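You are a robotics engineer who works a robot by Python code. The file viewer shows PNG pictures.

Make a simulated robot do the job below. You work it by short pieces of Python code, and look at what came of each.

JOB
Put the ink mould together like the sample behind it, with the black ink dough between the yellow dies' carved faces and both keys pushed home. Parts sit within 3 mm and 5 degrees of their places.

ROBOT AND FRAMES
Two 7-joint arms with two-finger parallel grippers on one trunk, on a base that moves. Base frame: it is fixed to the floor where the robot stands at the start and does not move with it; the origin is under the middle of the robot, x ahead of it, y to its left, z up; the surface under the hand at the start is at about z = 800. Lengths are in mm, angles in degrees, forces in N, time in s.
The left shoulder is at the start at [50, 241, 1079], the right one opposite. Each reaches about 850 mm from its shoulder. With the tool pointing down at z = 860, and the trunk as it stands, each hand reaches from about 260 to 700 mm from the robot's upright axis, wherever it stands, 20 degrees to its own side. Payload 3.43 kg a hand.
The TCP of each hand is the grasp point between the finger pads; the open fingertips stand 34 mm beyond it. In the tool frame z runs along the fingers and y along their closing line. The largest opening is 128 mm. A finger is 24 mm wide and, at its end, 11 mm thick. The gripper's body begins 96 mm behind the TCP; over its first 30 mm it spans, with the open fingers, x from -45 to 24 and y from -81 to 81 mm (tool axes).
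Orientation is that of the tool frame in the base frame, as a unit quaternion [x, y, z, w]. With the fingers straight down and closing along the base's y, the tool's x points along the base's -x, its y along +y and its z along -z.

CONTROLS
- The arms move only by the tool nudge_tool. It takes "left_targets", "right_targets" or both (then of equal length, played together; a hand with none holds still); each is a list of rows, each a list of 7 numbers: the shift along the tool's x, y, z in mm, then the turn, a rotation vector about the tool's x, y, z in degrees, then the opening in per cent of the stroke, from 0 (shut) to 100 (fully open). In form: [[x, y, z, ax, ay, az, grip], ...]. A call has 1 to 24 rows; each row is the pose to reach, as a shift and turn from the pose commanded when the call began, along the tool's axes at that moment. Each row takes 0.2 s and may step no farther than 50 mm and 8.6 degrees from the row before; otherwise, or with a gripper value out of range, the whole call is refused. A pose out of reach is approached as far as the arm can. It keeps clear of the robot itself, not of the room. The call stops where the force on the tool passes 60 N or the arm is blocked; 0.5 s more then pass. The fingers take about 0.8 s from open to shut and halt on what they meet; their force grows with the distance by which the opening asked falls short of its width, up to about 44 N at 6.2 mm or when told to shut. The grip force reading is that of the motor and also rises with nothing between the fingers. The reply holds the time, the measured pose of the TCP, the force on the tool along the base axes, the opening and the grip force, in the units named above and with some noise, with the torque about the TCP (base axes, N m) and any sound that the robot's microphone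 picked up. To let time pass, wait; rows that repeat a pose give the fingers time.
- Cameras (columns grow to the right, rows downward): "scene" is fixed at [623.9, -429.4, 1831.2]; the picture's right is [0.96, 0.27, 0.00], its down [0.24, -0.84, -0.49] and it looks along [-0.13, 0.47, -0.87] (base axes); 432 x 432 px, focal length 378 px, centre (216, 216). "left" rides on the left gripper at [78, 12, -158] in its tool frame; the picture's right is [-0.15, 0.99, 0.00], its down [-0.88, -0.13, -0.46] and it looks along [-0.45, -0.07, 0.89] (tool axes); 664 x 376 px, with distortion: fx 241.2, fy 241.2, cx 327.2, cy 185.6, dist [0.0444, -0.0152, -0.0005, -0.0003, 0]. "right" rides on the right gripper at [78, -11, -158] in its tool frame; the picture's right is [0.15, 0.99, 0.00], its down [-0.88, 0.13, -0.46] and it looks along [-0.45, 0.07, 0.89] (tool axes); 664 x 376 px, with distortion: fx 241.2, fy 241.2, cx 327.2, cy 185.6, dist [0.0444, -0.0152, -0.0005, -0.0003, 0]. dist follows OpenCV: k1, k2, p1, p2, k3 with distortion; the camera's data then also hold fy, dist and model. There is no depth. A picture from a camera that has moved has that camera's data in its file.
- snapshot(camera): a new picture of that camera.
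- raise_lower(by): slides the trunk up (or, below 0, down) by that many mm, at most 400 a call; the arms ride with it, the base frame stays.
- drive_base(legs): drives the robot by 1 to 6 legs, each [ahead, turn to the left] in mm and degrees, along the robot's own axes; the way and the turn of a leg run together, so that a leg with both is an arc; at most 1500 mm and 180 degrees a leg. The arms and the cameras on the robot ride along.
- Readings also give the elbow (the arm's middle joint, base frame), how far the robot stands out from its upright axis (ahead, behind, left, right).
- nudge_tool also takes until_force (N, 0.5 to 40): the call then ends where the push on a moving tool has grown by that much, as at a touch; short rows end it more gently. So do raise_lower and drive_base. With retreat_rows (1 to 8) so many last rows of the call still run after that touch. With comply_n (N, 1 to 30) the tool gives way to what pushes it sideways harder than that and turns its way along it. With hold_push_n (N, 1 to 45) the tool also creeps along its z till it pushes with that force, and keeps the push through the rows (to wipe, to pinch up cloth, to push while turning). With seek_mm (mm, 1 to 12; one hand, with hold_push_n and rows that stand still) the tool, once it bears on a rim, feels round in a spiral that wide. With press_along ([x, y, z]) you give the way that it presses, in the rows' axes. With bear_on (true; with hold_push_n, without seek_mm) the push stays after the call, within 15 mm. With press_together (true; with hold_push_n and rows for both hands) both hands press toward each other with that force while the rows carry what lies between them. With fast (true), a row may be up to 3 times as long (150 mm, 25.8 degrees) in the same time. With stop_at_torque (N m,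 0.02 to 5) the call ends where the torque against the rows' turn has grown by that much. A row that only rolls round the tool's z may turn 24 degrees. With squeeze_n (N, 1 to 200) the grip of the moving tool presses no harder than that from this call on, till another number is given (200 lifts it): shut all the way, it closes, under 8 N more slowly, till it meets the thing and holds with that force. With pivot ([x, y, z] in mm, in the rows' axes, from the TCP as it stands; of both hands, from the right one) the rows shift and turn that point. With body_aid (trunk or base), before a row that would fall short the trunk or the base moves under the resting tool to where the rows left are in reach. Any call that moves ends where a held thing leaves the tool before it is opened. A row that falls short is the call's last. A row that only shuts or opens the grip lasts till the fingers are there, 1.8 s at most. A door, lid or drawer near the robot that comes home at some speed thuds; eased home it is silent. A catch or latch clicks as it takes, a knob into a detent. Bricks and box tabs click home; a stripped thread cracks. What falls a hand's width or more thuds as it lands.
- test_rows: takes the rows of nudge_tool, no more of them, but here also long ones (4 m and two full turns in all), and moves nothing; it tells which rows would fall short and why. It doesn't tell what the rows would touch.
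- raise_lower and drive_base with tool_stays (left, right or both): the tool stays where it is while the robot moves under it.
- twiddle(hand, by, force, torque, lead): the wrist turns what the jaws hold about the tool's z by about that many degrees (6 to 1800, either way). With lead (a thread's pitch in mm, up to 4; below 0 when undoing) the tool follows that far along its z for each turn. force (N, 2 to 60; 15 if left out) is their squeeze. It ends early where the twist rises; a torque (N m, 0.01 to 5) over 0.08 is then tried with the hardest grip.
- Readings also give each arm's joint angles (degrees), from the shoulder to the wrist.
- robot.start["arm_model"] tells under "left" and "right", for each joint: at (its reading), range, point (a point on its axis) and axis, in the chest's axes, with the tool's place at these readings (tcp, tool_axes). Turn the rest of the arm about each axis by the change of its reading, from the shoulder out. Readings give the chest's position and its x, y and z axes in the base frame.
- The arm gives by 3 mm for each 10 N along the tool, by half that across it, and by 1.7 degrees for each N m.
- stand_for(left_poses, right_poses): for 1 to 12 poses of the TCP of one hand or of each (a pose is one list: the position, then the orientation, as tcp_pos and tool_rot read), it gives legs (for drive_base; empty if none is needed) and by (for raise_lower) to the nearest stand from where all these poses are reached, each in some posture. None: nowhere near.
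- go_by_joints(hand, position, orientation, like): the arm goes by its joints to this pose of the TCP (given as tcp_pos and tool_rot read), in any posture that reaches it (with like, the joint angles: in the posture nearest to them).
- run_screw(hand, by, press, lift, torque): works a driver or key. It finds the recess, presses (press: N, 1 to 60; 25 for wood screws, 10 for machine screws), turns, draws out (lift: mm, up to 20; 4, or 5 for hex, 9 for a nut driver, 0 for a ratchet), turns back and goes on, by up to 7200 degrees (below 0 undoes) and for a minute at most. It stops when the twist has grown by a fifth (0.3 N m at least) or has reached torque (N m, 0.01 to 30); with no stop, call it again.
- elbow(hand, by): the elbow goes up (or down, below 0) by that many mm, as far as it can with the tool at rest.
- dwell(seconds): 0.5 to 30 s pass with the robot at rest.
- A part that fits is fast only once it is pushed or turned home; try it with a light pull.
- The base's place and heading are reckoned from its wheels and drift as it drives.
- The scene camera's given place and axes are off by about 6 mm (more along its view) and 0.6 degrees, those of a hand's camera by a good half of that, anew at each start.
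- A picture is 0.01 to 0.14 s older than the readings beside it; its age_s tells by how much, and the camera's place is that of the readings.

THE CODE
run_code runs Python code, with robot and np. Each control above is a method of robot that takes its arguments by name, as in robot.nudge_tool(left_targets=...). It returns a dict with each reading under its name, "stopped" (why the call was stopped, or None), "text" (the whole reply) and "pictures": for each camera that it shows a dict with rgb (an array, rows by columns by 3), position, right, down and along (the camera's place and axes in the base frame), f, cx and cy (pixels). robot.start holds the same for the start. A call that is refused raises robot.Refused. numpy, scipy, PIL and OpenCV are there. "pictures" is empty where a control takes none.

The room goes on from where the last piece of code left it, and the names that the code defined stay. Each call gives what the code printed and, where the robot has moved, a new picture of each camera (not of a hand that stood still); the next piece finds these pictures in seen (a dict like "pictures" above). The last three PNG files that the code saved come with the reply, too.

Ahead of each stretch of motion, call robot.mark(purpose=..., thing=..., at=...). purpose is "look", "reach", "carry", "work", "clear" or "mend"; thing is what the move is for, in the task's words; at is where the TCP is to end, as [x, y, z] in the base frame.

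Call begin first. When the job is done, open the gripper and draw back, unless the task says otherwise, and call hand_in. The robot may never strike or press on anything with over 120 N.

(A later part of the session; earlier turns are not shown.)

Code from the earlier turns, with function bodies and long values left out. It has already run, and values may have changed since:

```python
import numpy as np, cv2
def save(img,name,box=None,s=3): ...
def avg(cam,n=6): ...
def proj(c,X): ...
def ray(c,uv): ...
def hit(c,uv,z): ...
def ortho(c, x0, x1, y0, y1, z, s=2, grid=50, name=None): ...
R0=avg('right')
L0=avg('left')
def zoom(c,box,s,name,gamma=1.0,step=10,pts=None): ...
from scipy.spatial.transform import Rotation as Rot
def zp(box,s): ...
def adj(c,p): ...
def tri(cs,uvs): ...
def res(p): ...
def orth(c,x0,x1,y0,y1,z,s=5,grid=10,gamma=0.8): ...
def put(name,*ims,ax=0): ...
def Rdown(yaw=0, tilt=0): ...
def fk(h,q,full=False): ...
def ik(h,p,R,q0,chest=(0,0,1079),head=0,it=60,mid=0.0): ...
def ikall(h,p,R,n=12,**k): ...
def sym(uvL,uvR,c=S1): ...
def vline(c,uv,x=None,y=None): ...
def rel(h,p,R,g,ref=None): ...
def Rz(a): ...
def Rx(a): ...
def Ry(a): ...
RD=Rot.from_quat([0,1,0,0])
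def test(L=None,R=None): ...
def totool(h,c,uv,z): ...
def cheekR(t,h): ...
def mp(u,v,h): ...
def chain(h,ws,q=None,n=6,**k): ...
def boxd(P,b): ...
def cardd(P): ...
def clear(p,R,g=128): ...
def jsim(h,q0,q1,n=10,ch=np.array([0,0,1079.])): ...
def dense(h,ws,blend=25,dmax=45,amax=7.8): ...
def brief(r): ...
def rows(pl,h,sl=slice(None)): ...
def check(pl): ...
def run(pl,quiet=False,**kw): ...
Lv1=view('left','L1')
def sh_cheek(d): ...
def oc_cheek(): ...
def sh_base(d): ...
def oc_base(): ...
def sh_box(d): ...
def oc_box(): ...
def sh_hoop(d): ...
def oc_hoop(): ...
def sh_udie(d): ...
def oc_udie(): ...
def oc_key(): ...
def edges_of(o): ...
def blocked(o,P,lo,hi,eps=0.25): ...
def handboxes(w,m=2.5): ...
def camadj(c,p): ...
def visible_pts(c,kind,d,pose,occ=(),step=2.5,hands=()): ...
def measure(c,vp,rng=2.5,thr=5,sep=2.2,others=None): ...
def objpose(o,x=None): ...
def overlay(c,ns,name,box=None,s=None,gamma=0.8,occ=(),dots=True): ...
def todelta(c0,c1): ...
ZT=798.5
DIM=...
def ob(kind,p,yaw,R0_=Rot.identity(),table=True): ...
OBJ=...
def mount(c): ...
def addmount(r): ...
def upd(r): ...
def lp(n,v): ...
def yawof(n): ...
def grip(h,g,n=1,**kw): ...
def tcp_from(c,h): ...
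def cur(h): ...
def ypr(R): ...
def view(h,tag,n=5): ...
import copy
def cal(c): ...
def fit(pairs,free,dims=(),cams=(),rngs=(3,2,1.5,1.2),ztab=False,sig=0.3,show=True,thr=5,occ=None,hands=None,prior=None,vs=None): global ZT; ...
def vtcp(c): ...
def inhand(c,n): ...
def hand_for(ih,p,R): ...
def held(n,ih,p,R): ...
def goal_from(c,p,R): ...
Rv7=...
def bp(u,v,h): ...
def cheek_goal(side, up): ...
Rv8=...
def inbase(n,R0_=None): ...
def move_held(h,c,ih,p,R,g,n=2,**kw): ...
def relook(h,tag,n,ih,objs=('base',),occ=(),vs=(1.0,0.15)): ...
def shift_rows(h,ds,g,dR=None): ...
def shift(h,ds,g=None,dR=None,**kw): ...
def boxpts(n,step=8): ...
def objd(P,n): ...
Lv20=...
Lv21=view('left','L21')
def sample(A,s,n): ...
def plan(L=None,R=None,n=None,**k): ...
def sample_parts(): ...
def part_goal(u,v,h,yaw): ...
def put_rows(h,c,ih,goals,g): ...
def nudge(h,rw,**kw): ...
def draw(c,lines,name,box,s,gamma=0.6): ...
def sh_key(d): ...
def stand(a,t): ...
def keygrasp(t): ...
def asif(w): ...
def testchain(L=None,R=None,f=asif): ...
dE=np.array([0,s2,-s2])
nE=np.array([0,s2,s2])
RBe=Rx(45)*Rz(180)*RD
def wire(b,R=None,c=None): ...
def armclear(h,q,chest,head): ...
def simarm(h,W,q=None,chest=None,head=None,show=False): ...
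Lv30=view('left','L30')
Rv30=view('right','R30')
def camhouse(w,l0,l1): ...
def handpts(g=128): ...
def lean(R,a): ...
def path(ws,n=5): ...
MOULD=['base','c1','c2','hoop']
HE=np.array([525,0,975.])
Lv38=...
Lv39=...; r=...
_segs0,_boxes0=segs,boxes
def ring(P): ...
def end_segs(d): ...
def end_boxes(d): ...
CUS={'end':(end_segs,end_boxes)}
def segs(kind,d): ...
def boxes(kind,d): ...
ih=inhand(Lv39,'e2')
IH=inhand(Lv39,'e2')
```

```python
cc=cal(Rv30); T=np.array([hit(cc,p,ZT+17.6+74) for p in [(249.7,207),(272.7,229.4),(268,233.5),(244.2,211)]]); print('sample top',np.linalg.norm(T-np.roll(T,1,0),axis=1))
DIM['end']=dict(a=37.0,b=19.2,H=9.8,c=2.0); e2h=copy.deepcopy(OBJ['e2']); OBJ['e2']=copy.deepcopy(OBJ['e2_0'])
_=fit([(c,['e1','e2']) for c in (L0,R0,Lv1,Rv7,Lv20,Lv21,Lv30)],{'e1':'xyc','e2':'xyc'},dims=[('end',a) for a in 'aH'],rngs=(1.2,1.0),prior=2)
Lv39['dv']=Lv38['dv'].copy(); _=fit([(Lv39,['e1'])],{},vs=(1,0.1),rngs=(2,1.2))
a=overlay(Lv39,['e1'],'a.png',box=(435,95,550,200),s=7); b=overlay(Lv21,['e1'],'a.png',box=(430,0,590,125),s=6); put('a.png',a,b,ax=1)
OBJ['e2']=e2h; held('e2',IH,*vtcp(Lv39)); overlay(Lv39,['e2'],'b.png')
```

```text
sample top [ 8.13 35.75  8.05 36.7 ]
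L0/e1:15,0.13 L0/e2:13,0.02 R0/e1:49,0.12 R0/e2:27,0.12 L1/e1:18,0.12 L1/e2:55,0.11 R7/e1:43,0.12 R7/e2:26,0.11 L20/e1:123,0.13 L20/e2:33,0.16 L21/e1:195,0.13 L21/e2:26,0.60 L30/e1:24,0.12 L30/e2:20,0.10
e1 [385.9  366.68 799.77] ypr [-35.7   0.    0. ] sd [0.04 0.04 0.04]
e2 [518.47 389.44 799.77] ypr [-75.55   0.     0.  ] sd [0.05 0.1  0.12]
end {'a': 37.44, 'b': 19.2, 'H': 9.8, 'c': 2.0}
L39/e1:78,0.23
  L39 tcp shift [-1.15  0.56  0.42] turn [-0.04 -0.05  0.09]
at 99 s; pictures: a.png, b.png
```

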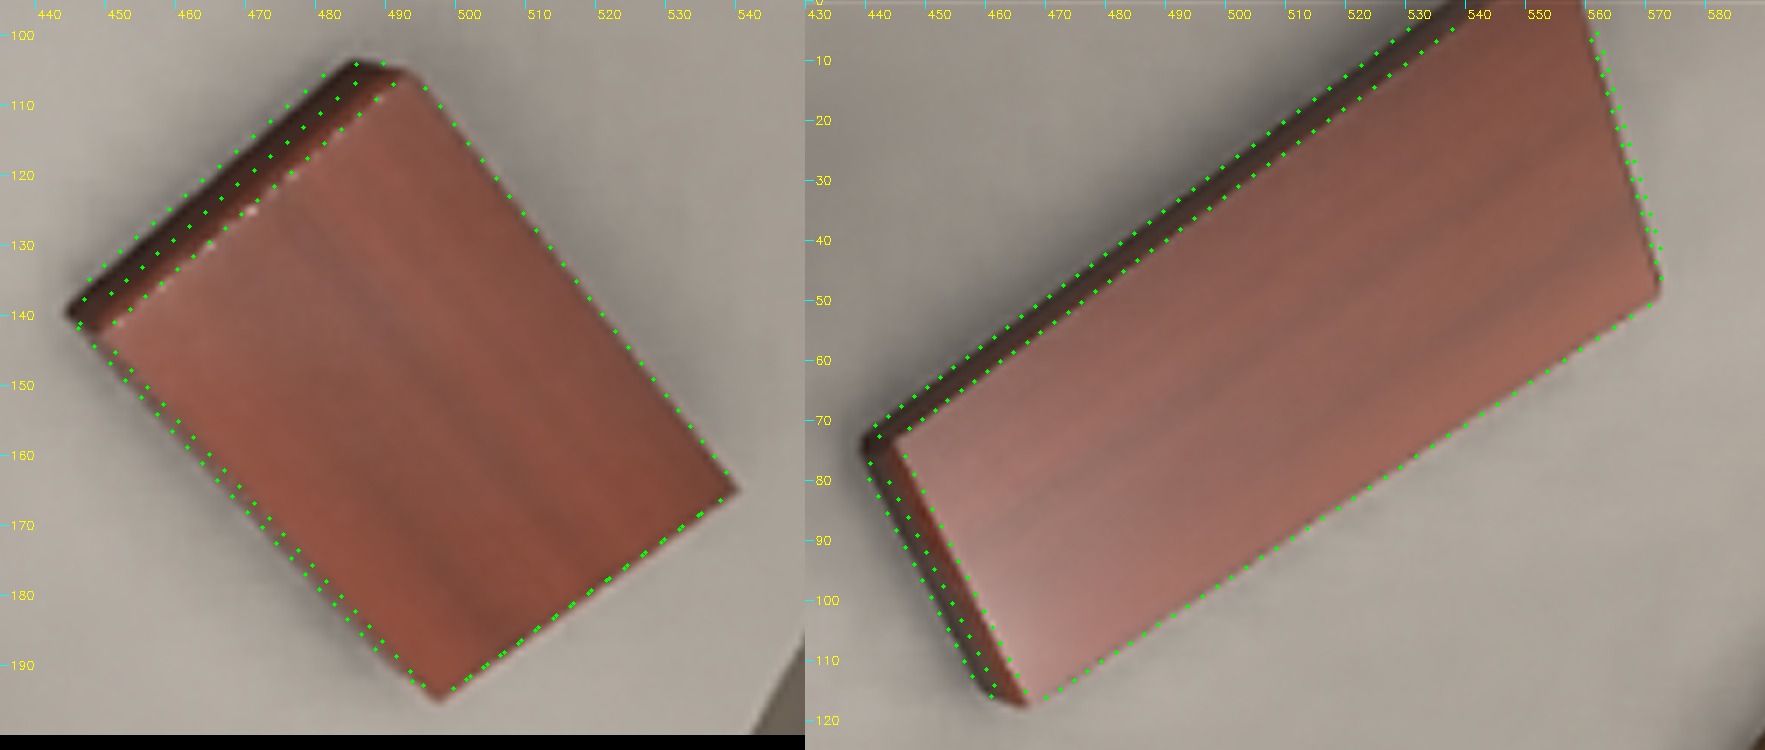

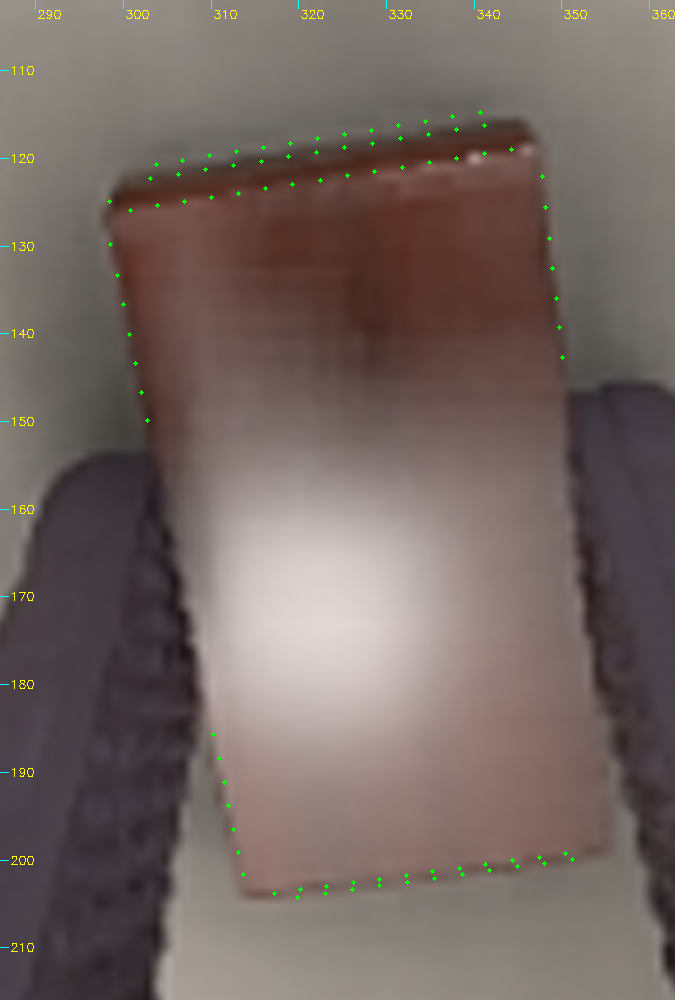

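```python
DIM['end'].update(a=37.1,c=1.8)
def plateR(topdir_sign):  # plate's local x: +1 toward the right hand, -1 away
    x=-dE*topdir_sign; return Rot.from_matrix(np.stack([x,np.cross(nE,x),nE],1))
RP=plateR(1); pP=HE-nE*DIM['end']['H']/2
pa,Ra=hand_for(IH,pP,RP); print(pa,ypr(Ra))
p0,R0_=cur('left')
pl=plan(L=[(p0+[-2,-4,70],R0_,25),([515,250,985],Rx(-12)*Rz(97)*RD,25),(pa,Ra,25)],dmax=42)
v=cur('right')
for w in pl['left']:
    P=(w[1]*IH[1]).apply(boxpts('e2'))+w[0]+w[1].apply(IH[0]); B=np.r_[P,w[1].apply(handpts(38))+w[0]]; A=v[1].apply(handpts(32))+v[0]
    print(np.round(w[0]),clear(w[0],w[1],38),np.linalg.norm(A[:,None]-B[None],axis=2).min().round())
simarm('left',pl['left'])
if check(pl):
    robot.mark(purpose='carry',thing='first end plate, to the right hand to stand it up',at=[float(v) for v in pa])
    r=run(pl)
    Lv40=view('left','L40'); Rv40=view('right','R40'); held('e2',IH,Lv40['tcp'],Lv40['R']); OBJ['e2']['R0']=RP
    _=fit([(Lv40,MOULD),(Rv40,MOULD)],{},vs=(1.5,0.15),rngs=(3,2,1.2),occ=['e2','dough','ldie'])
    held('e2',IH,*vtcp(Lv40)); print(OBJ['e2']['p'])
    overlay(Lv40,MOULD+['e2'],'a.png'); overlay(Rv40,['e2'],'b.png',box=(290,110,370,200))
```

```text
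[526.49  23.58 997.17] [89.27 45.1  -0.05]
[520. 390. 862.] ('panelstand', 25, 828) 315.0
[519. 385. 903.] ('screen', 41, 868) 310.0
[518. 353. 927.] ('panel', 46, 892) 288.0
[517. 317. 947.] ('panel', 51, 912) 267.0
[516. 281. 967.] ('panel', 55, 931) 249.0
[515. 244. 984.] ('panel', 61, 948) 234.0
[517. 203. 988.] ('panel', 67, 951) 198.0
[519. 162. 990.] ('panel', 94, 953) 156.0
[522. 122. 992.] ('panel', 122, 956) 116.0
[524.  81. 994.] ('panel', 129, 959) 78.0
[525.  48. 996.] ('panel', 141, 962) 51.0
[526.  30. 997.] ('panel', 151, 964) 37.0
[526.  24. 997.] ('panel', 154, 965) 34.0
left arm nearest ('screen', 41) ik error 0 end q [ 80.  35. -88. 115. 100. -49. 152.] elbow [ 407.  466. 1166.]
left 13 rows; nearest ('panel', 28) lowest 828
every row is in reach
t 102.0 stopped: None
  left [523.8, 22.6, 996.0] ypr [89.3  44.82 -0.2 ] F [0.1, -0.4, -0.5] M [0.0, 0.03, -0.01] w 37.4 gf 43.5 q [ 82.  35. -89. 116. 101. -48. 153.]
  right [525.6, -73.9, 1048.1] ypr [-179.68    0.13  -45.03] F [0.7, 0.8, -0.1] M [0.02, 0.02, -0.05] w 32.4 gf 0.2 q [ 84.  81. -82. 136. -66.  52.  57.]
  ["left joints allow a turn about the tool's z of: [320.0, -20.0]", 'chest position: [169.5, 15.5, 1207.3]']
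L40/base:74,0.17 L40/c1:35,0.09 L40/c2:20,0.07 L40/hoop:7,0.08 R40/base:92,0.07 R40/c1:47,0.18 R40/c2:60,0.08 R40/hoop:81,0.06
  L40 tcp shift [-0.93  0.09 -0.94] turn [0.03 0.1  0.05]
  R40 tcp shift [-1.03  0.33 -1.37] turn [0.07 0.04 0.05]
[522.57  -4.89 970.81]
at 102 s; pictures: scene, left, a.png, b.png
```

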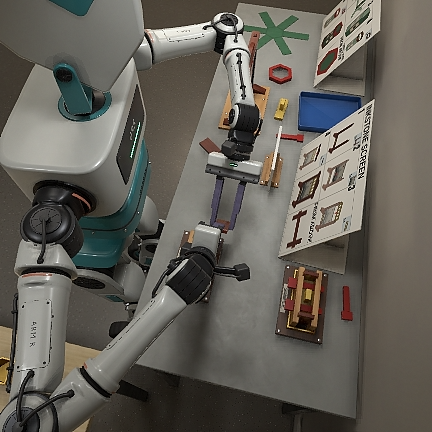

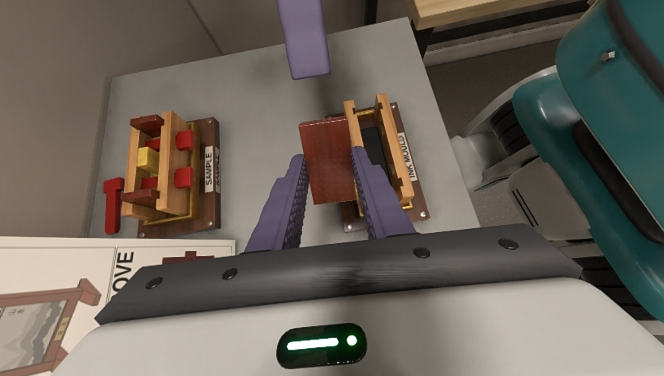

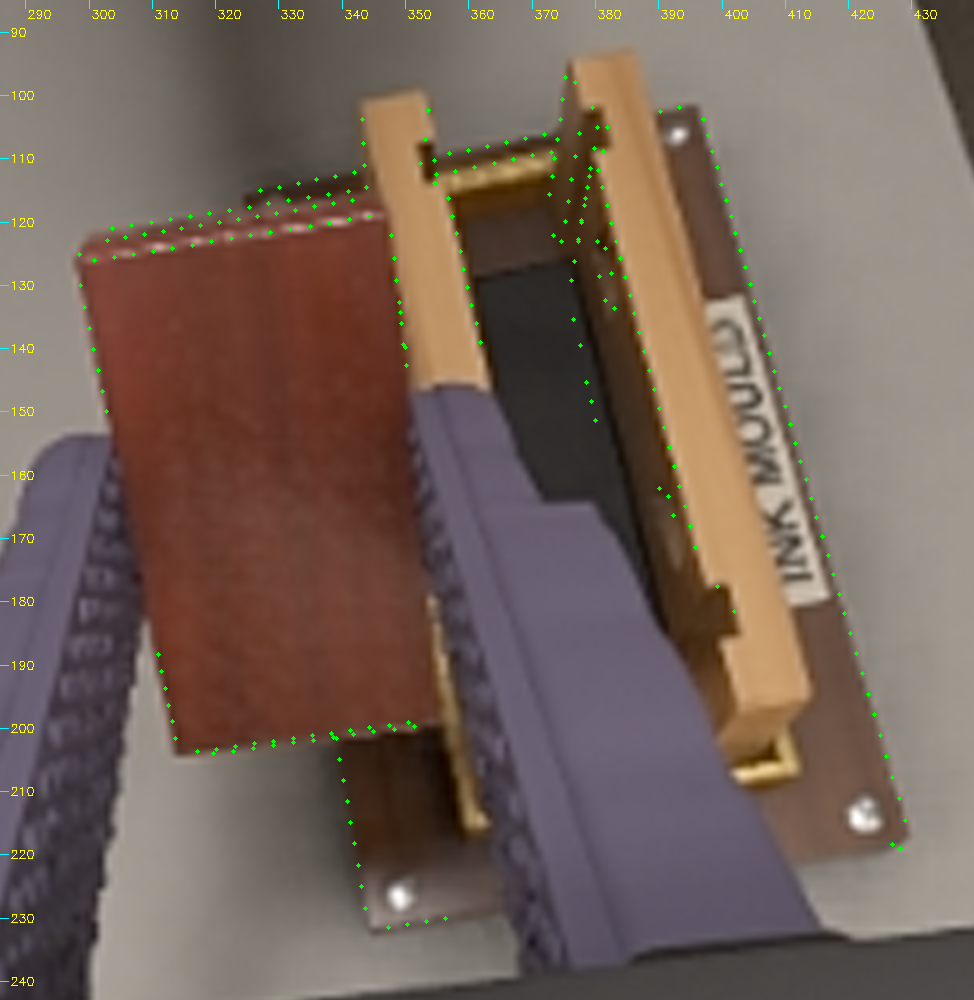

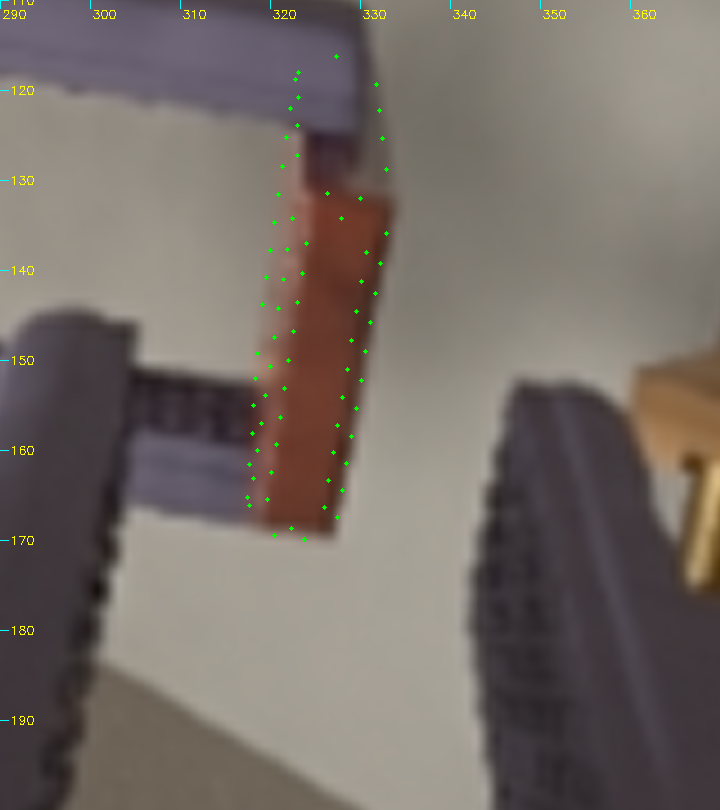

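```python
def take_plate(n,Rv,tag):
    o=OBJ[n]; Rb=o['R']*o['R0'].inv()*RBe; cen=lp(n,[0,0,DIM['end']['H']/2]); pb=cen-Rb.apply([0,0.3,41])
    pg,Rg=goal_from(Rv,pb,Rb); pl=plan(R=[(pg,Rg,26)],n=4)
    if not check(pl): return
    robot.mark(purpose='reach',thing='end plate, upper end',at=[float(v) for v in pg])
    r=run(pl); return view('left','L'+tag),view('right','R'+tag)
Lv41,Rv41=take_plate('e2',Rv40,'41')
_=fit([(Lv41,MOULD),(Rv41,MOULD)],{},vs=(1.5,0.15),rngs=(3,2,1.2),occ=['e2','dough','ldie'])
held('e2',IH,*vtcp(Lv41)); ih=inhand(Rv41,'e2'); print(ih[0]+ih[1].apply([0,0,4.9]),ih[1].as_matrix().round(4).tolist())
overlay(Lv41,['e2'],'a.png',box=(270,60,390,220)); overlay(Rv41,['e2'],'b.png',box=(290,110,370,220))
```

```text
right 4 rows; nearest ('sample', 212) lowest 964
every row is in reach
t 103.0 stopped: None
  left [523.7, 22.9, 995.7] ypr [89.26 45.26 -0.31] F [-0.3, 0.4, -0.2] M [0.0, 0.02, 0.0] w 37.4 gf 44.0 q [ 82.  35. -89. 116. 101. -48. 153.]
  right [525.1, -30.8, 1003.3] ypr [-179.76   -0.27  -45.28] F [-0.3, 0.1, 0.9] M [-0.01, 0.0, 0.05] w 26.6 gf 0.0 q [ 83.  72. -91. 135. -79.  44.  65.]
  ["right joints allow a turn about the tool's z of: [100.0, -230.0]", 'chest position: [169.9, 15.2, 1206.4]']
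L41/base:73,0.16 L41/c1:33,0.07 L41/c2:20,0.08 L41/hoop:7,0.12 R41/base:112,0.18 R41/c1:62,0.08 R41/c2:80,0.08 R41/hoop:126,0.07
  L41 tcp shift [-0.67  0.74  0.23] turn [-0.02  0.01 -0.  ]
  R41 tcp shift [-0.03 -0.71 -0.99] turn [ 0.1  -0.01  0.09]
[-0.8  -1.83 42.14] [[-0.008, 0.9999, -0.0072], [-0.0105, -0.0073, -0.9999], [-0.9999, -0.0079, 0.0106]]
at 103 s; pictures: scene, right, a.png, b.png
```

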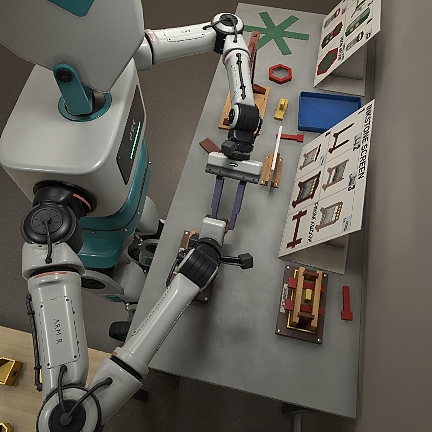

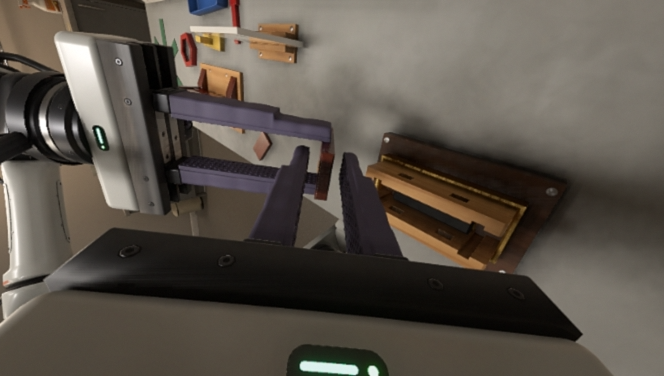

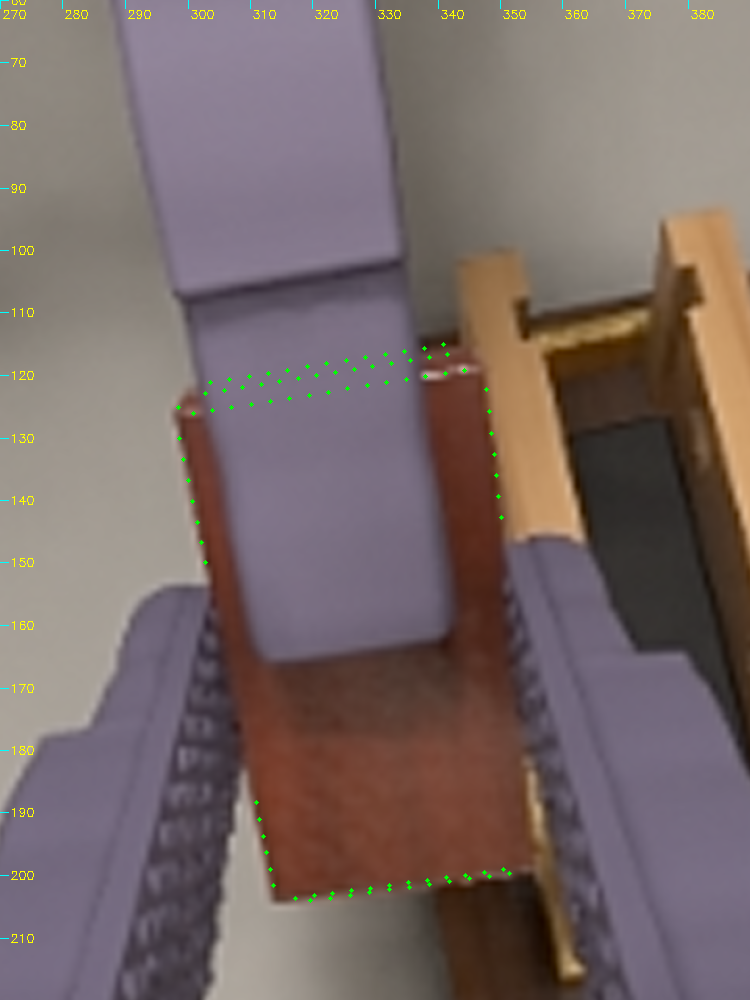

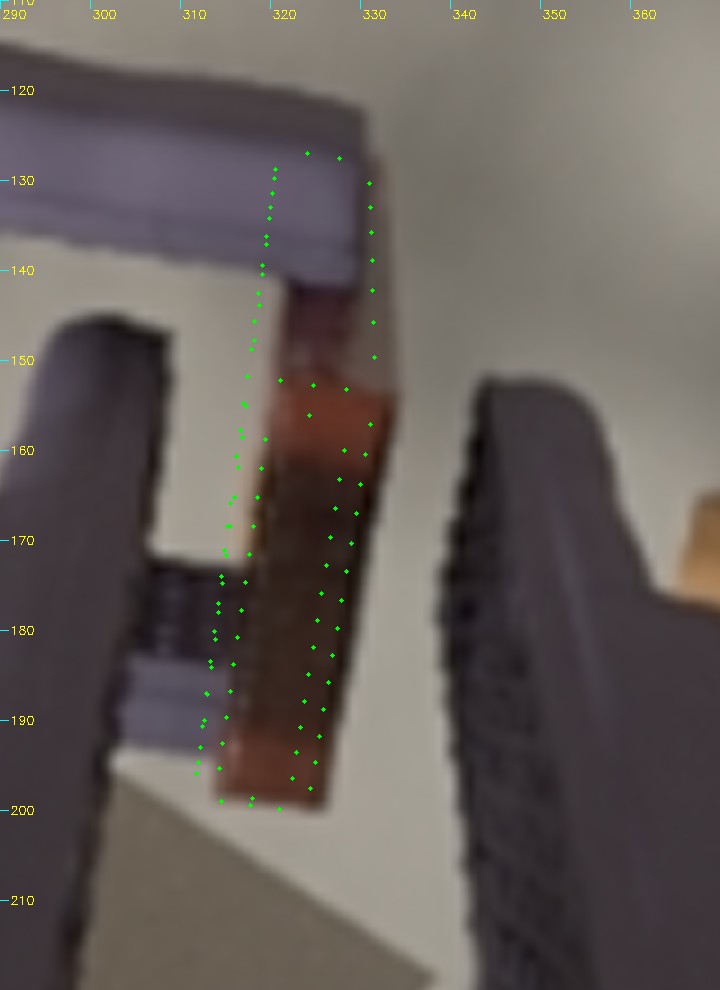

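```python
r=grip('right',0)
if 8<r['right_grip_width']<11:
    robot.mark(purpose='clear',thing='first end plate',at=[float(v) for v in cur('left')[0]])
    r=grip('left',56)
    Lv42=view('left','L42'); Rv42=view('right','R42')
    _=fit([(Lv42,MOULD),(Rv42,MOULD)],{},vs=(1.5,0.15),rngs=(3,2,1.2),occ=['e2','dough','ldie'])
    R_=Rot.from_matrix([[0,1,0],[0,0,-1],[-1,0,0]]); R_=Ry(0.45)*R_
    IHe=(np.array([-0.8,-0.2,42.1])-R_.apply([0,0,4.9]),R_); held('e2',IHe,*vtcp(Rv42))
    overlay(Lv42,['e2'],'a.png',box=(270,60,390,220)); overlay(Rv42,['e2'],'b.png',box=(290,110,370,220),gamma=0.6)
```

```text
t 103.8 stopped: None
  left [523.7, 22.9, 995.5] ypr [89.26 45.26 -0.31] F [0.0, 0.0, 0.0] M [0.05, 0.03, 0.0] w 37.4 gf 43.8 q [ 82.  35. -89. 116. 101. -48. 153.]
  right [525.0, -30.9, 1003.3] ypr [-179.76   -0.27  -45.28] F [0.7, -0.4, 0.1] M [-0.01, -0.02, 0.03] w 8.9 gf 44.4 q [ 83.  72. -91. 135. -79.  44.  65.]
  ["right joints allow a turn about the tool's z of: [100.0, -230.0]", 'chest position: [169.8, 15.3, 1206.4]']
t 104.6 stopped: None
  left [523.7, 22.8, 995.6] ypr [89.26 45.26 -0.31] F [-0.1, 1.1, 0.1] M [0.01, 0.03, -0.01] w 56.7 gf 0.1 q [ 82.  35. -89. 116. 101. -48. 153.]
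  right [525.0, -30.8, 1003.4] ypr [-179.76   -0.27  -45.28] F [0.0, -0.2, 0.1] M [-0.04, -0.04, 0.04] w 8.9 gf 44.2 q [ 83.  72. -91. 135. -79.  44.  65.]
  ["left joints allow a turn about the tool's z of: [320.0, -20.0]", 'chest position: [169.8, 15.3, 1206.4]']
L42/base:52,0.18 L42/c1:26,0.11 L42/c2:26,0.11 L42/hoop:9,0.18 R42/base:113,0.16 R42/c1:84,0.08 R42/c2:88,0.07 R42/hoop:127,0.07
  L42 tcp shift [ 0.39 -0.98 -0.82] turn [0.02 0.15 0.03]
  R42 tcp shift [-0.01 -0.69 -0.97] turn [ 0.09 -0.01  0.09]
at 105 s; pictures: scene, right, left, a.png, b.png
```

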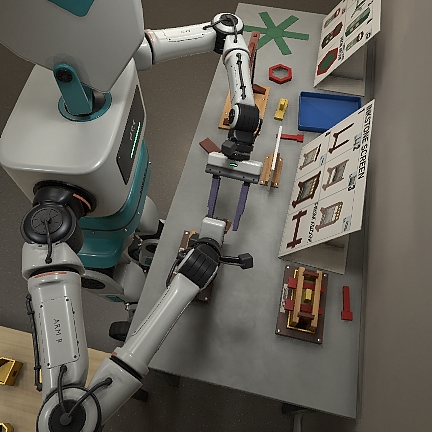

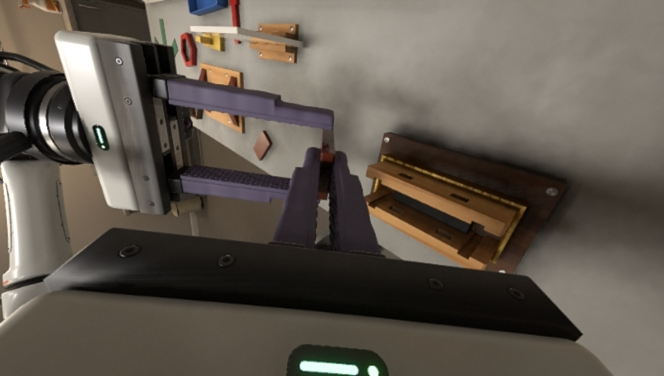

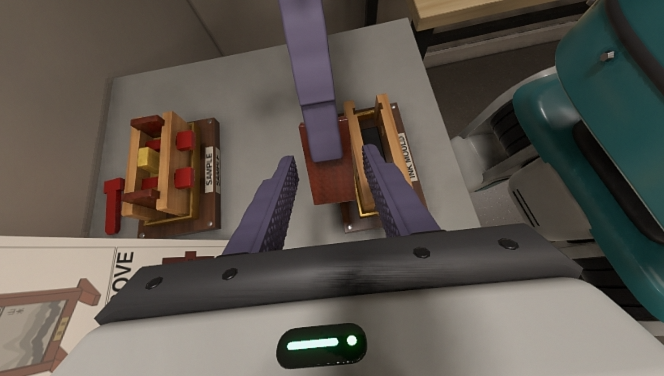

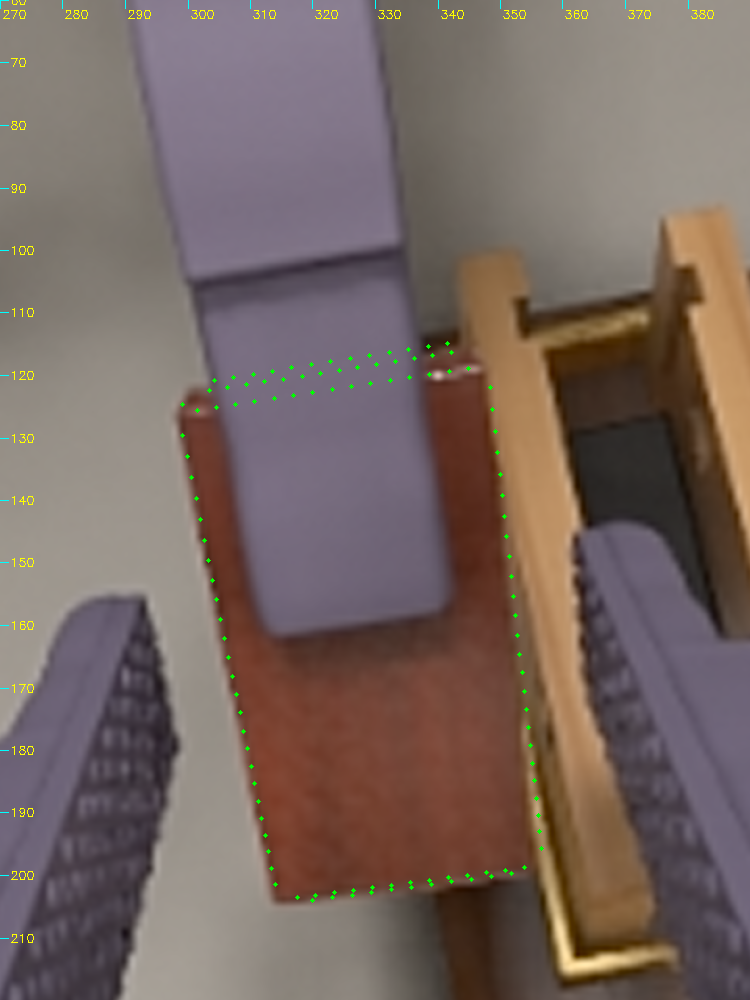

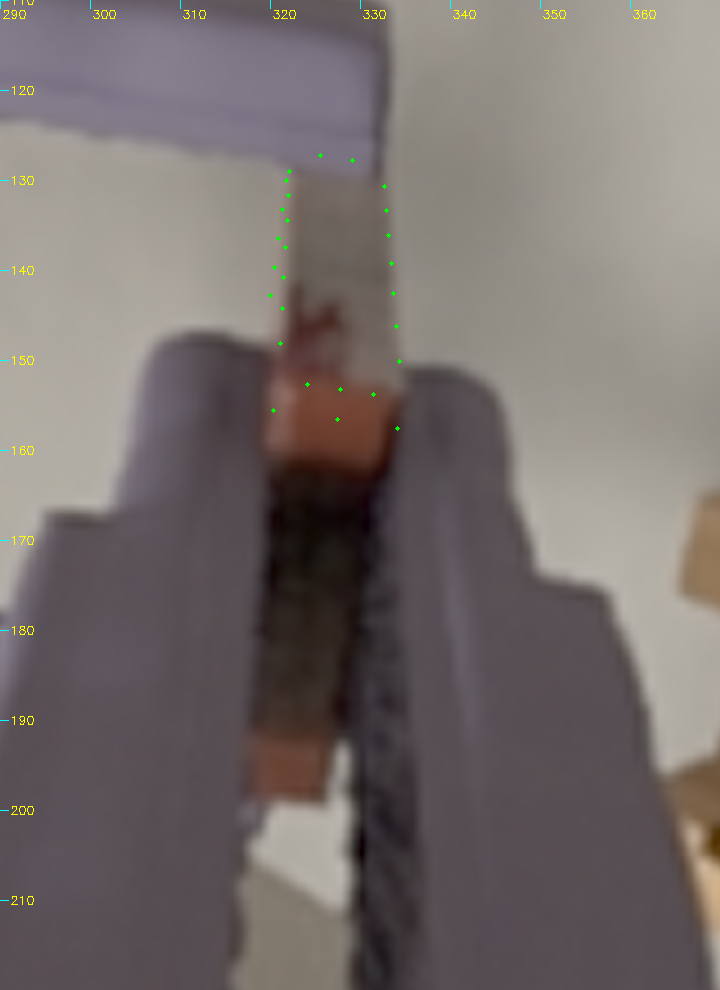

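```python
RUP=Rot.from_matrix([[0,1,0],[0,0,1],[1,0,0]])   # plate x up, y ahead, z to the left
def plate_goal(side,up,R0_=RUP,u=None,v=None):
    c1,c2=inbase('c1')[0],inbase('c2')[0]; u=(c1[0]+c2[0])/2 if u is None else u; v=side*55.3+(c1[1]+c2[1])/2 if v is None else v
    R=OBJ['base']['R']*R0_; return bp(u,v,up+DIM['end']['a'])-R.apply([0,0,DIM['end']['H']/2]),R
def plate_state(n):
    o=OBJ[n]; b=OBJ['base']; s=np.sign(o['R'].apply([1,0,0])[2]); B=b['R'].inv().apply(lp(n,[-s*DIM['end']['a'],0,DIM['end']['H']/2])-b['p'])
    print(n,'lower end in base',B,'ypr',inbase(n)[1]); return B
OBJ['e2']['R0']=RUP
pg,Rg=hand_for(IHe,*plate_goal(-1,68)); print(pg,ypr(Rg))
pL,RL=cur('left'); pR,RR=cur('right')
Re1=Rz(yawof('e1'))*RD; g1=lp('e1',[0,0,36.5])-Re1.apply([0,1.0,0])
plL=plan(L=[(pL-RL.apply([0,0,55]),RL,56),([430,250,1010],Rz(25)*Rx(0)*RD,58),(g1+[0,0,90],Rz(8)*Re1,58),(g1+[0,0,25],Re1,58)])['left']
plR=plan(R=[(pg+[8,8,25],Rg,0),(pg,Rg,0)],n=10)['right']; plR=[(pR,RR,0)]*3+plR; plR+=[plR[-1]]*(len(plL)-len(plR))
pl={'left':plL,'right':plR}
for w,v in zip(plR,plL):
    P=(w[1]*IHe[1]).apply(boxpts('e2'))+w[0]+w[1].apply(IHe[0]); A=v[1].apply(handpts(v[2]))+v[0]; B=np.r_[P,w[1].apply(handpts(9))+w[0]]
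    print(np.round(w[0]),np.round(v[0]),'cheeks',round(min(objd(B,'c1'),objd(B,'c2'))),'apart',np.linalg.norm(A[:,None]-B[None],axis=2).min().round(),clear(*v))
simarm('left',plL); simarm('right',plR); ok=check(pl)
```

```text
[ 468.09 -115.17  964.54] [-177.63   -0.45    0.  ]
[ 523.  -31. 1004.] [ 524.   42. 1015.] cheeks 70 apart 18.0 ('panel', 154, 982)
[ 523.  -31. 1004.] [ 519.   71. 1034.] cheeks 70 apart 44.0 ('panel', 162, 1000)
[ 523.  -31. 1004.] [ 510.   90. 1032.] cheeks 70 apart 55.0 ('panel', 166, 996)
[ 520.  -37. 1003.] [ 501.  108. 1029.] cheeks 65 apart 75.0 ('panel', 169, 991)
[ 513.  -47. 1001.] [ 492.  126. 1027.] cheeks 57 apart 102.0 ('panel', 165, 988)
[507. -57. 999.] [ 483.  144. 1024.] cheeks 51 apart 131.0 ('panel', 157, 984)
[501. -67. 997.] [ 474.  162. 1022.] cheeks 46 apart 161.0 ('panel', 150, 982)
[494. -78. 995.] [ 465.  180. 1020.] cheeks 41 apart 166.0 ('panel', 145, 979)
[488. -88. 993.] [ 456.  198. 1017.] cheeks 37 apart 171.0 ('panel', 143, 978)
[482. -98. 991.] [ 447.  216. 1015.] cheeks 34 apart 178.0 ('panel', 144, 977)
[ 475. -108.  983.] [ 438.  234. 1012.] cheeks 26 apart 189.0 ('screen', 146, 976)
[ 470. -114.  969.] [ 429.  252. 1008.] cheeks 12 apart 204.0 ('screen', 136, 974)
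[ 468. -115.  965.] [423. 268. 997.] cheeks 8 apart 220.0 ('screen', 118, 963)
[ 468. -115.  965.] [417. 285. 985.] cheeks 8 apart 237.0 ('screen', 100, 951)
[ 468. -115.  965.] [410. 301. 973.] cheeks 8 apart 257.0 ('screen', 85, 939)
[ 468. -115.  965.] [404. 317. 961.] cheeks 8 apart 269.0 ('screen', 71, 927)
[ 468. -115.  965.] [398. 334. 950.] cheeks 8 apart 281.0 ('screen', 59, 916)
[ 468. -115.  965.] [391. 350. 938.] cheeks 8 apart 295.0 ('screen', 50, 904)
[ 468. -115.  965.] [386. 364. 921.] cheeks 8 apart 310.0 ('screen', 44, 887)
[ 468. -115.  965.] [385. 366. 887.] cheeks 8 apart 313.0 ('screen', 39, 853)
[ 468. -115.  965.] [385. 366. 868.] cheeks 8 apart 316.0 ('screen', 36, 834)
[ 468. -115.  965.] [385. 366. 861.] cheeks 8 apart 317.0 ('screen', 35, 827)
left arm nearest ('screen', 65) ik error 0 end q [  77.   82. -104.  138.   68.  -74.   14.] elbow [ 185.  571. 1188.]
right arm nearest ('sample', 258) ik error 1 end q [ 93.  54. -94. 143. -90.  87.  97.] elbow [ 498. -413. 1214.]
left 22 rows; nearest ('screen', 35) lowest 827
right 22 rows; nearest ('sample', 216) lowest 930
every row is in reach
at 105 s; pictures: scene
```

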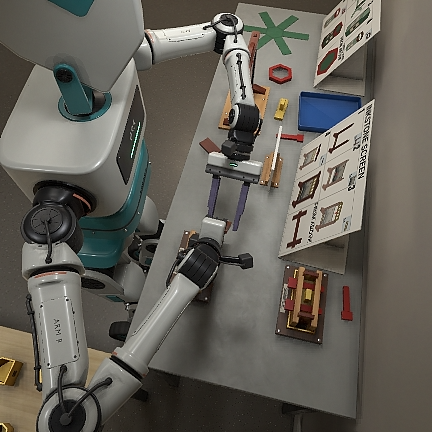

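```python
import inspect
print(pg, IHe)
print(cur('left'),cur('right'))
```

```text
[ 468.09 -115.17  964.54] (array([-0.8,  4.7, 42.1]), Rotation.from_matrix(array([[-0.01,  1.  ,  0.  ],
                            [ 0.  ,  0.  , -1.  ],
                            [-1.  , -0.01,  0.  ]])))
(array([523.69,  23.44, 996.67]), Rotation.from_matrix(array([[-0.01, -1.  , -0.  ],
                            [-0.7 ,  0.01, -0.71],
                            [ 0.71, -0.  , -0.7 ]]))) (array([ 523.43,  -30.59, 1004.31]), Rotation.from_matrix(array([[ 1.  , -0.  , -0.01],
                            [ 0.  , -0.7 ,  0.71],
                            [-0.01, -0.71, -0.7 ]])))
at 105 s; pictures: none, as the robot has not moved
```

```python
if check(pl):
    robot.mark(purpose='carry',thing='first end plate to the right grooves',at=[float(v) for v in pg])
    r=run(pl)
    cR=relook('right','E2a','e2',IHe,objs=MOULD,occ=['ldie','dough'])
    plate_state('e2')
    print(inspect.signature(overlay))
```

```text
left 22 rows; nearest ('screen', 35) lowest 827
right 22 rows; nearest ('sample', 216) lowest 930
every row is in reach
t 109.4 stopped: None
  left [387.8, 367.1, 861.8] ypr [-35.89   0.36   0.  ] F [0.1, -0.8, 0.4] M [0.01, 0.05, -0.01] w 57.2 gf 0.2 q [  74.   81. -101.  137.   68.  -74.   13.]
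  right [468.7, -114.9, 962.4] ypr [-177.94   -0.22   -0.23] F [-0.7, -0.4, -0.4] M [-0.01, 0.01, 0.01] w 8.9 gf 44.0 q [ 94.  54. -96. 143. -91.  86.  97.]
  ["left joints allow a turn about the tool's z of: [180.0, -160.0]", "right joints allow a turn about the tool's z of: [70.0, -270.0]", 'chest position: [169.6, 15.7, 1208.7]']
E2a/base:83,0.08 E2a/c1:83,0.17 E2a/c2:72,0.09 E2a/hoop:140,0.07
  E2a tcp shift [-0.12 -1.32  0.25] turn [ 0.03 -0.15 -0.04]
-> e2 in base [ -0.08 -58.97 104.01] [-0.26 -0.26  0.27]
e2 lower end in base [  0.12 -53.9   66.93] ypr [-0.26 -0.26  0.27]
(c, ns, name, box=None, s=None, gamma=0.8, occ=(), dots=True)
at 109 s; pictures: scene, right, left
```

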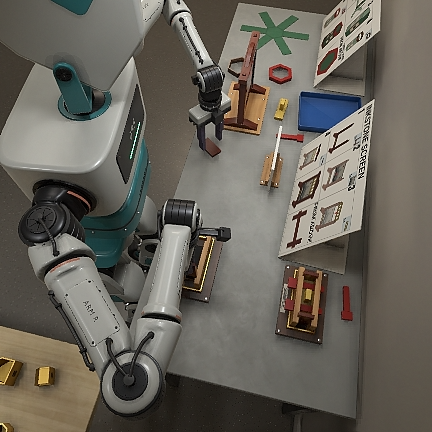

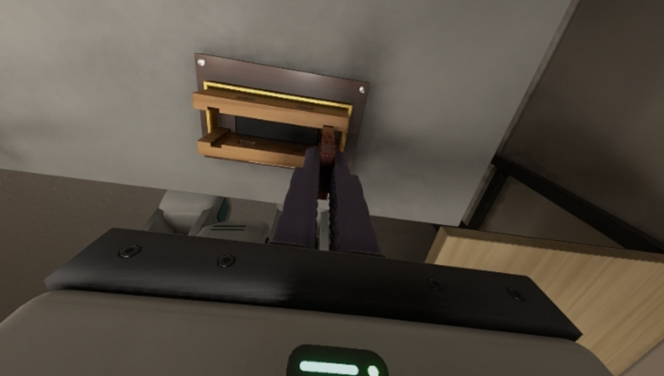

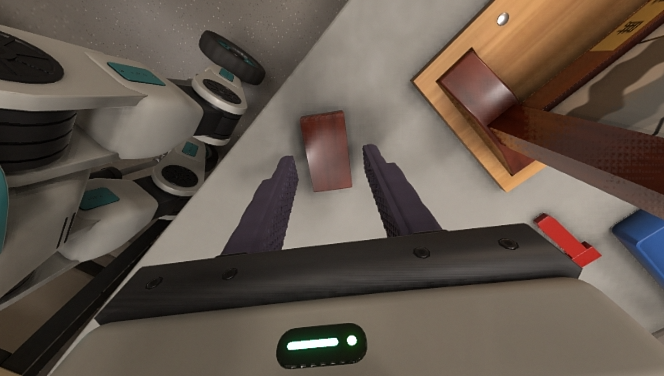

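```python
overlay(cR,MOULD+['e2'],'a.png',box=(280,80,390,200),s=8,occ=['e2','ldie','dough'])
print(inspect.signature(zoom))
from PIL import Image
im=Image.fromarray(cR['rgb']).crop((280,80,390,200)).resize((880,960),Image.BICUBIC); a=np.array(im)/255.; Image.fromarray((a**0.6*255).astype('uint8')).save('b.png')
print(inbase('c1'),inbase('c2'))
```

```text
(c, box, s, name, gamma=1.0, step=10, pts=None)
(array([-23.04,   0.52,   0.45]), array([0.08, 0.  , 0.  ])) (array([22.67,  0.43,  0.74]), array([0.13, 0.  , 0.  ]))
at 109 s; pictures: a.png, b.png
```

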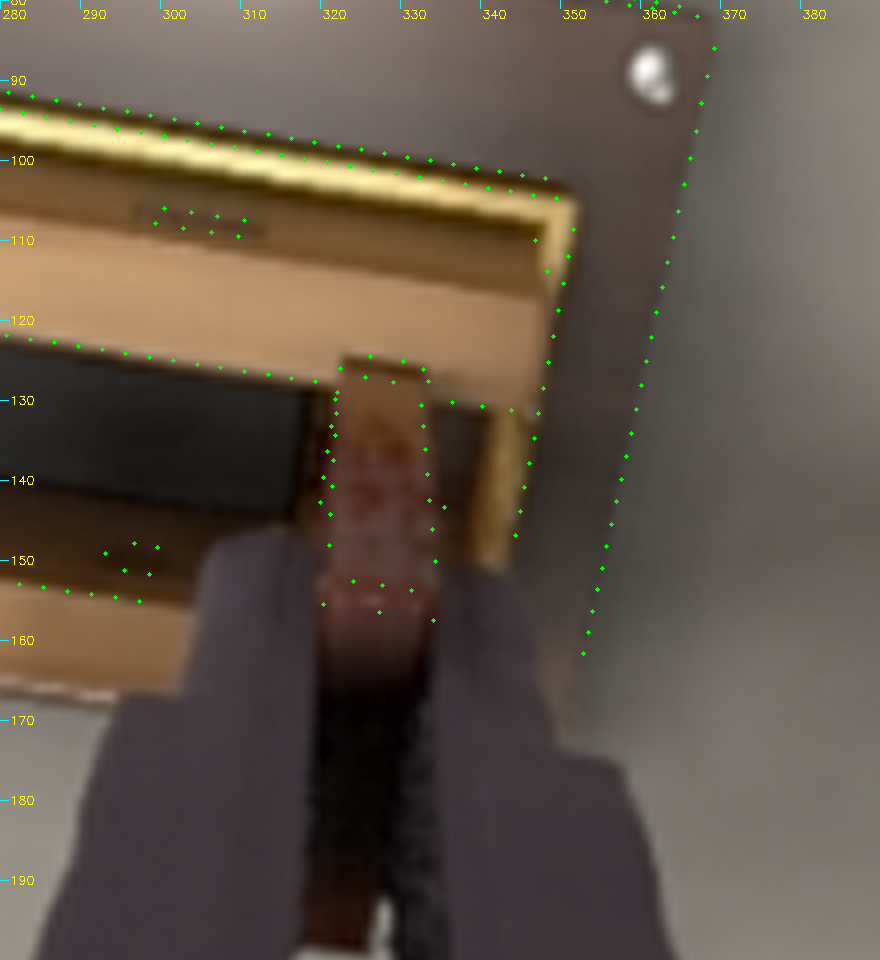

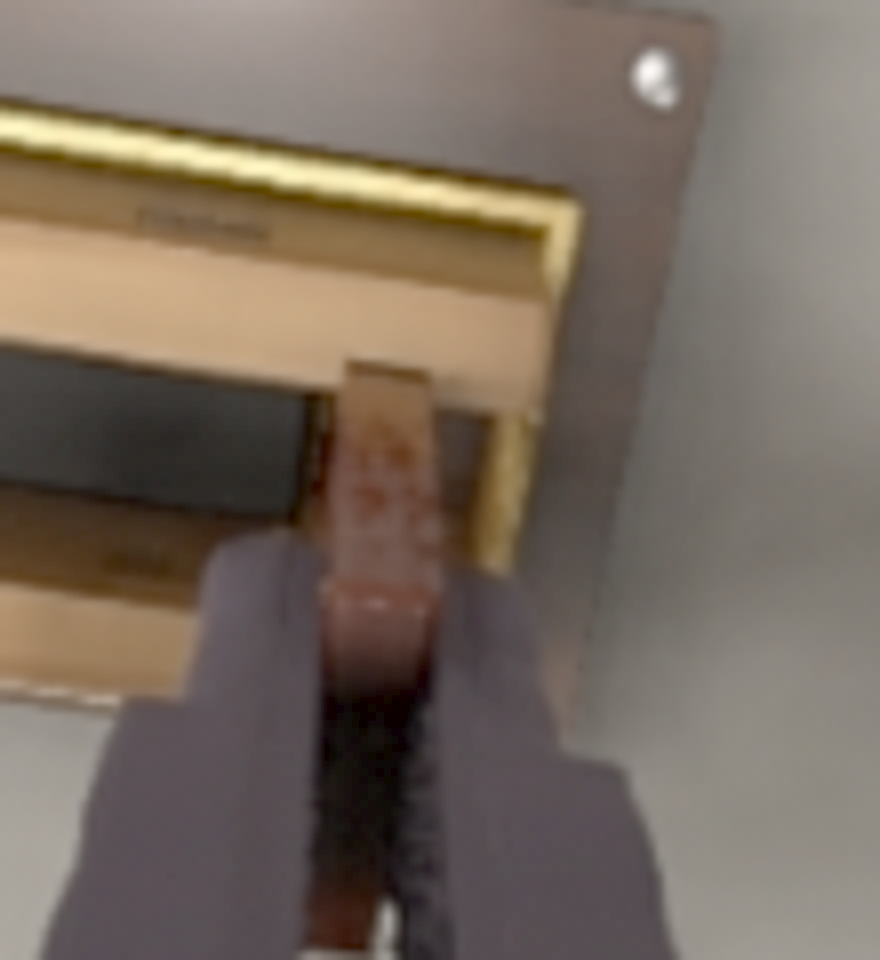

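```python
goals=[plate_goal(-1,up) for up in (64,61,58,54,46,36,26,16,8,4,1,-1.5)]
rw=put_rows('right',cR,IHe,goals,0)
print(np.round(rw,1)); print(robot.test_rows(right_targets=rw)['text'])
```

```text
[[ 0.1  0.6  2.9 -0.3 -0.3 -0.3  0. ]
 [ 0.1  0.6  5.9 -0.3 -0.3 -0.3  0. ]
 [ 0.1  0.6  8.9 -0.3 -0.3 -0.3  0. ]
 [ 0.1  0.6 12.9 -0.3 -0.3 -0.3  0. ]
 [ 0.1  0.6 20.9 -0.3 -0.3 -0.3  0. ]
 [ 0.2  0.7 30.9 -0.3 -0.3 -0.3  0. ]
 [ 0.2  0.7 40.9 -0.3 -0.3 -0.3  0. ]
 [ 0.2  0.8 50.9 -0.3 -0.3 -0.3  0. ]
 [ 0.3  0.8 58.9 -0.3 -0.3 -0.3  0. ]
 [ 0.3  0.8 62.9 -0.3 -0.3 -0.3  0. ]
 [ 0.3  0.9 65.9 -0.3 -0.3 -0.3  0. ]
 [ 0.3  0.9 68.4 -0.3 -0.3 -0.3  0. ]]
every row is in reach
at 109 s; pictures: scene
```

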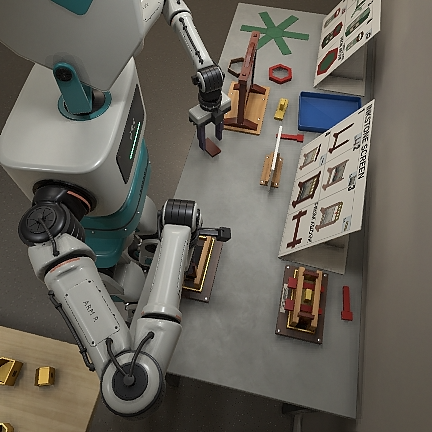

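```python
pe=hand_for(IHe,*plate_goal(-1,0))[0]
robot.mark(purpose='carry',thing='first end plate down the right grooves',at=[float(v) for v in pe])
goals=[plate_goal(-1,up) for up in (63,59,55,50,45,40,35,30,25,20,15,10,6,3,0.5,-1.5,-3)]
rw=put_rows('right',cR,IHe,goals,0)
r=nudge('right',rw,until_force=8)
cR=relook('right','E2b','e2',IHe,objs=MOULD,occ=['ldie','dough']); plate_state('e2')
```

```text
t 113.0 stopped: None
  left [387.6, 367.1, 862.1] ypr [-35.89   0.36   0.  ] F [0.1, 0.2, -0.1] M [-0.03, 0.01, 0.0] w 57.2 gf 0.1 q [  74.   81. -101.  137.   68.  -74.   13.]
  right [467.7, -115.1, 896.8] ypr [-177.48   -0.81    0.21] F [0.0, -1.2, 6.9] M [-0.06, 0.02, -0.02] w 8.9 gf 43.9 q [  85.   52. -105.  140. -105.   81.   97.]
  ["right joints allow a turn about the tool's z of: [80.0, -270.0]", 'chest position: [169.3, 15.8, 1208.6]']
E2b/base:56,0.07 E2b/c1:112,0.19 E2b/c2:135,0.21 E2b/hoop:166,0.07
  E2b tcp shift [-1.49 -0.93 -1.54] turn [ 0.08 -0.14 -0.01]
-> e2 in base [ -1.29 -59.31  37.99] [ 0.18  0.01 -0.09]
e2 lower end in base [ -1.32 -54.47   0.88] ypr [ 0.18  0.01 -0.09]
at 113 s; pictures: scene, right
```

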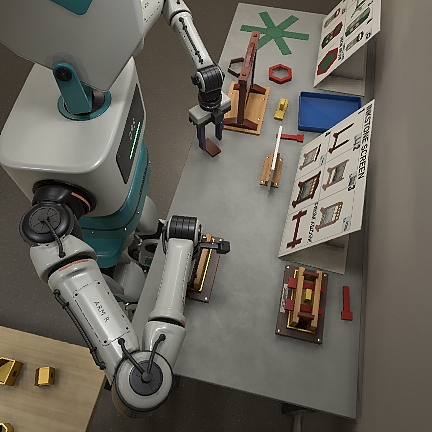

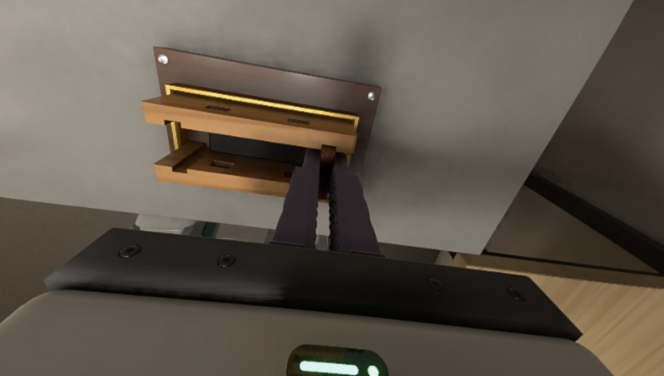

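```python
cL=view('left','E1a')
print(OBJ['e1'], DIM['end'], g1, ypr(Re1))
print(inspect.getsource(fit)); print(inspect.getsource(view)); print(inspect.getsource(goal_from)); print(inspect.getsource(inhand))
overlay(cL,['e1'],'a.png',box=(270,90,390,210),s=8)
```

```text
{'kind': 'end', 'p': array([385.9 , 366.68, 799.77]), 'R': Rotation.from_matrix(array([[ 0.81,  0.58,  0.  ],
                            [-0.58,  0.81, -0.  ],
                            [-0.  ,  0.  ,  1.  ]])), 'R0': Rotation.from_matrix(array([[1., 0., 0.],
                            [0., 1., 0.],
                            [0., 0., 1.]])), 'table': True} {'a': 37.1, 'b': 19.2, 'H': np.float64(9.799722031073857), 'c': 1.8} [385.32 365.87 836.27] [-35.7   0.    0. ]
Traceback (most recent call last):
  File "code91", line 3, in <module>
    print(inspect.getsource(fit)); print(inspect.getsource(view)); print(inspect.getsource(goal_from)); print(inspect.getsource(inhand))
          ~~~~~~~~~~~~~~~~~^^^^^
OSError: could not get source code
at 113 s; pictures: none, as the robot has not moved
```

```python
_=fit([(cL,['e1'])],{},vs=(1.5,0.1),rngs=(3,1.5,1.2))
print(vtcp(cL)[0],ypr(vtcp(cL)[1]))
overlay(cL,['e1'],'a.png',box=(270,90,390,210),s=8)
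```

```text
E1a/e1:69,0.20
  E1a tcp shift [-1.16 -0.37 -2.24] turn [-0.   -0.   -0.09]
[387.52 365.48 859.94] [-35.97   0.29   0.1 ]
at 113 s; pictures: a.png
```

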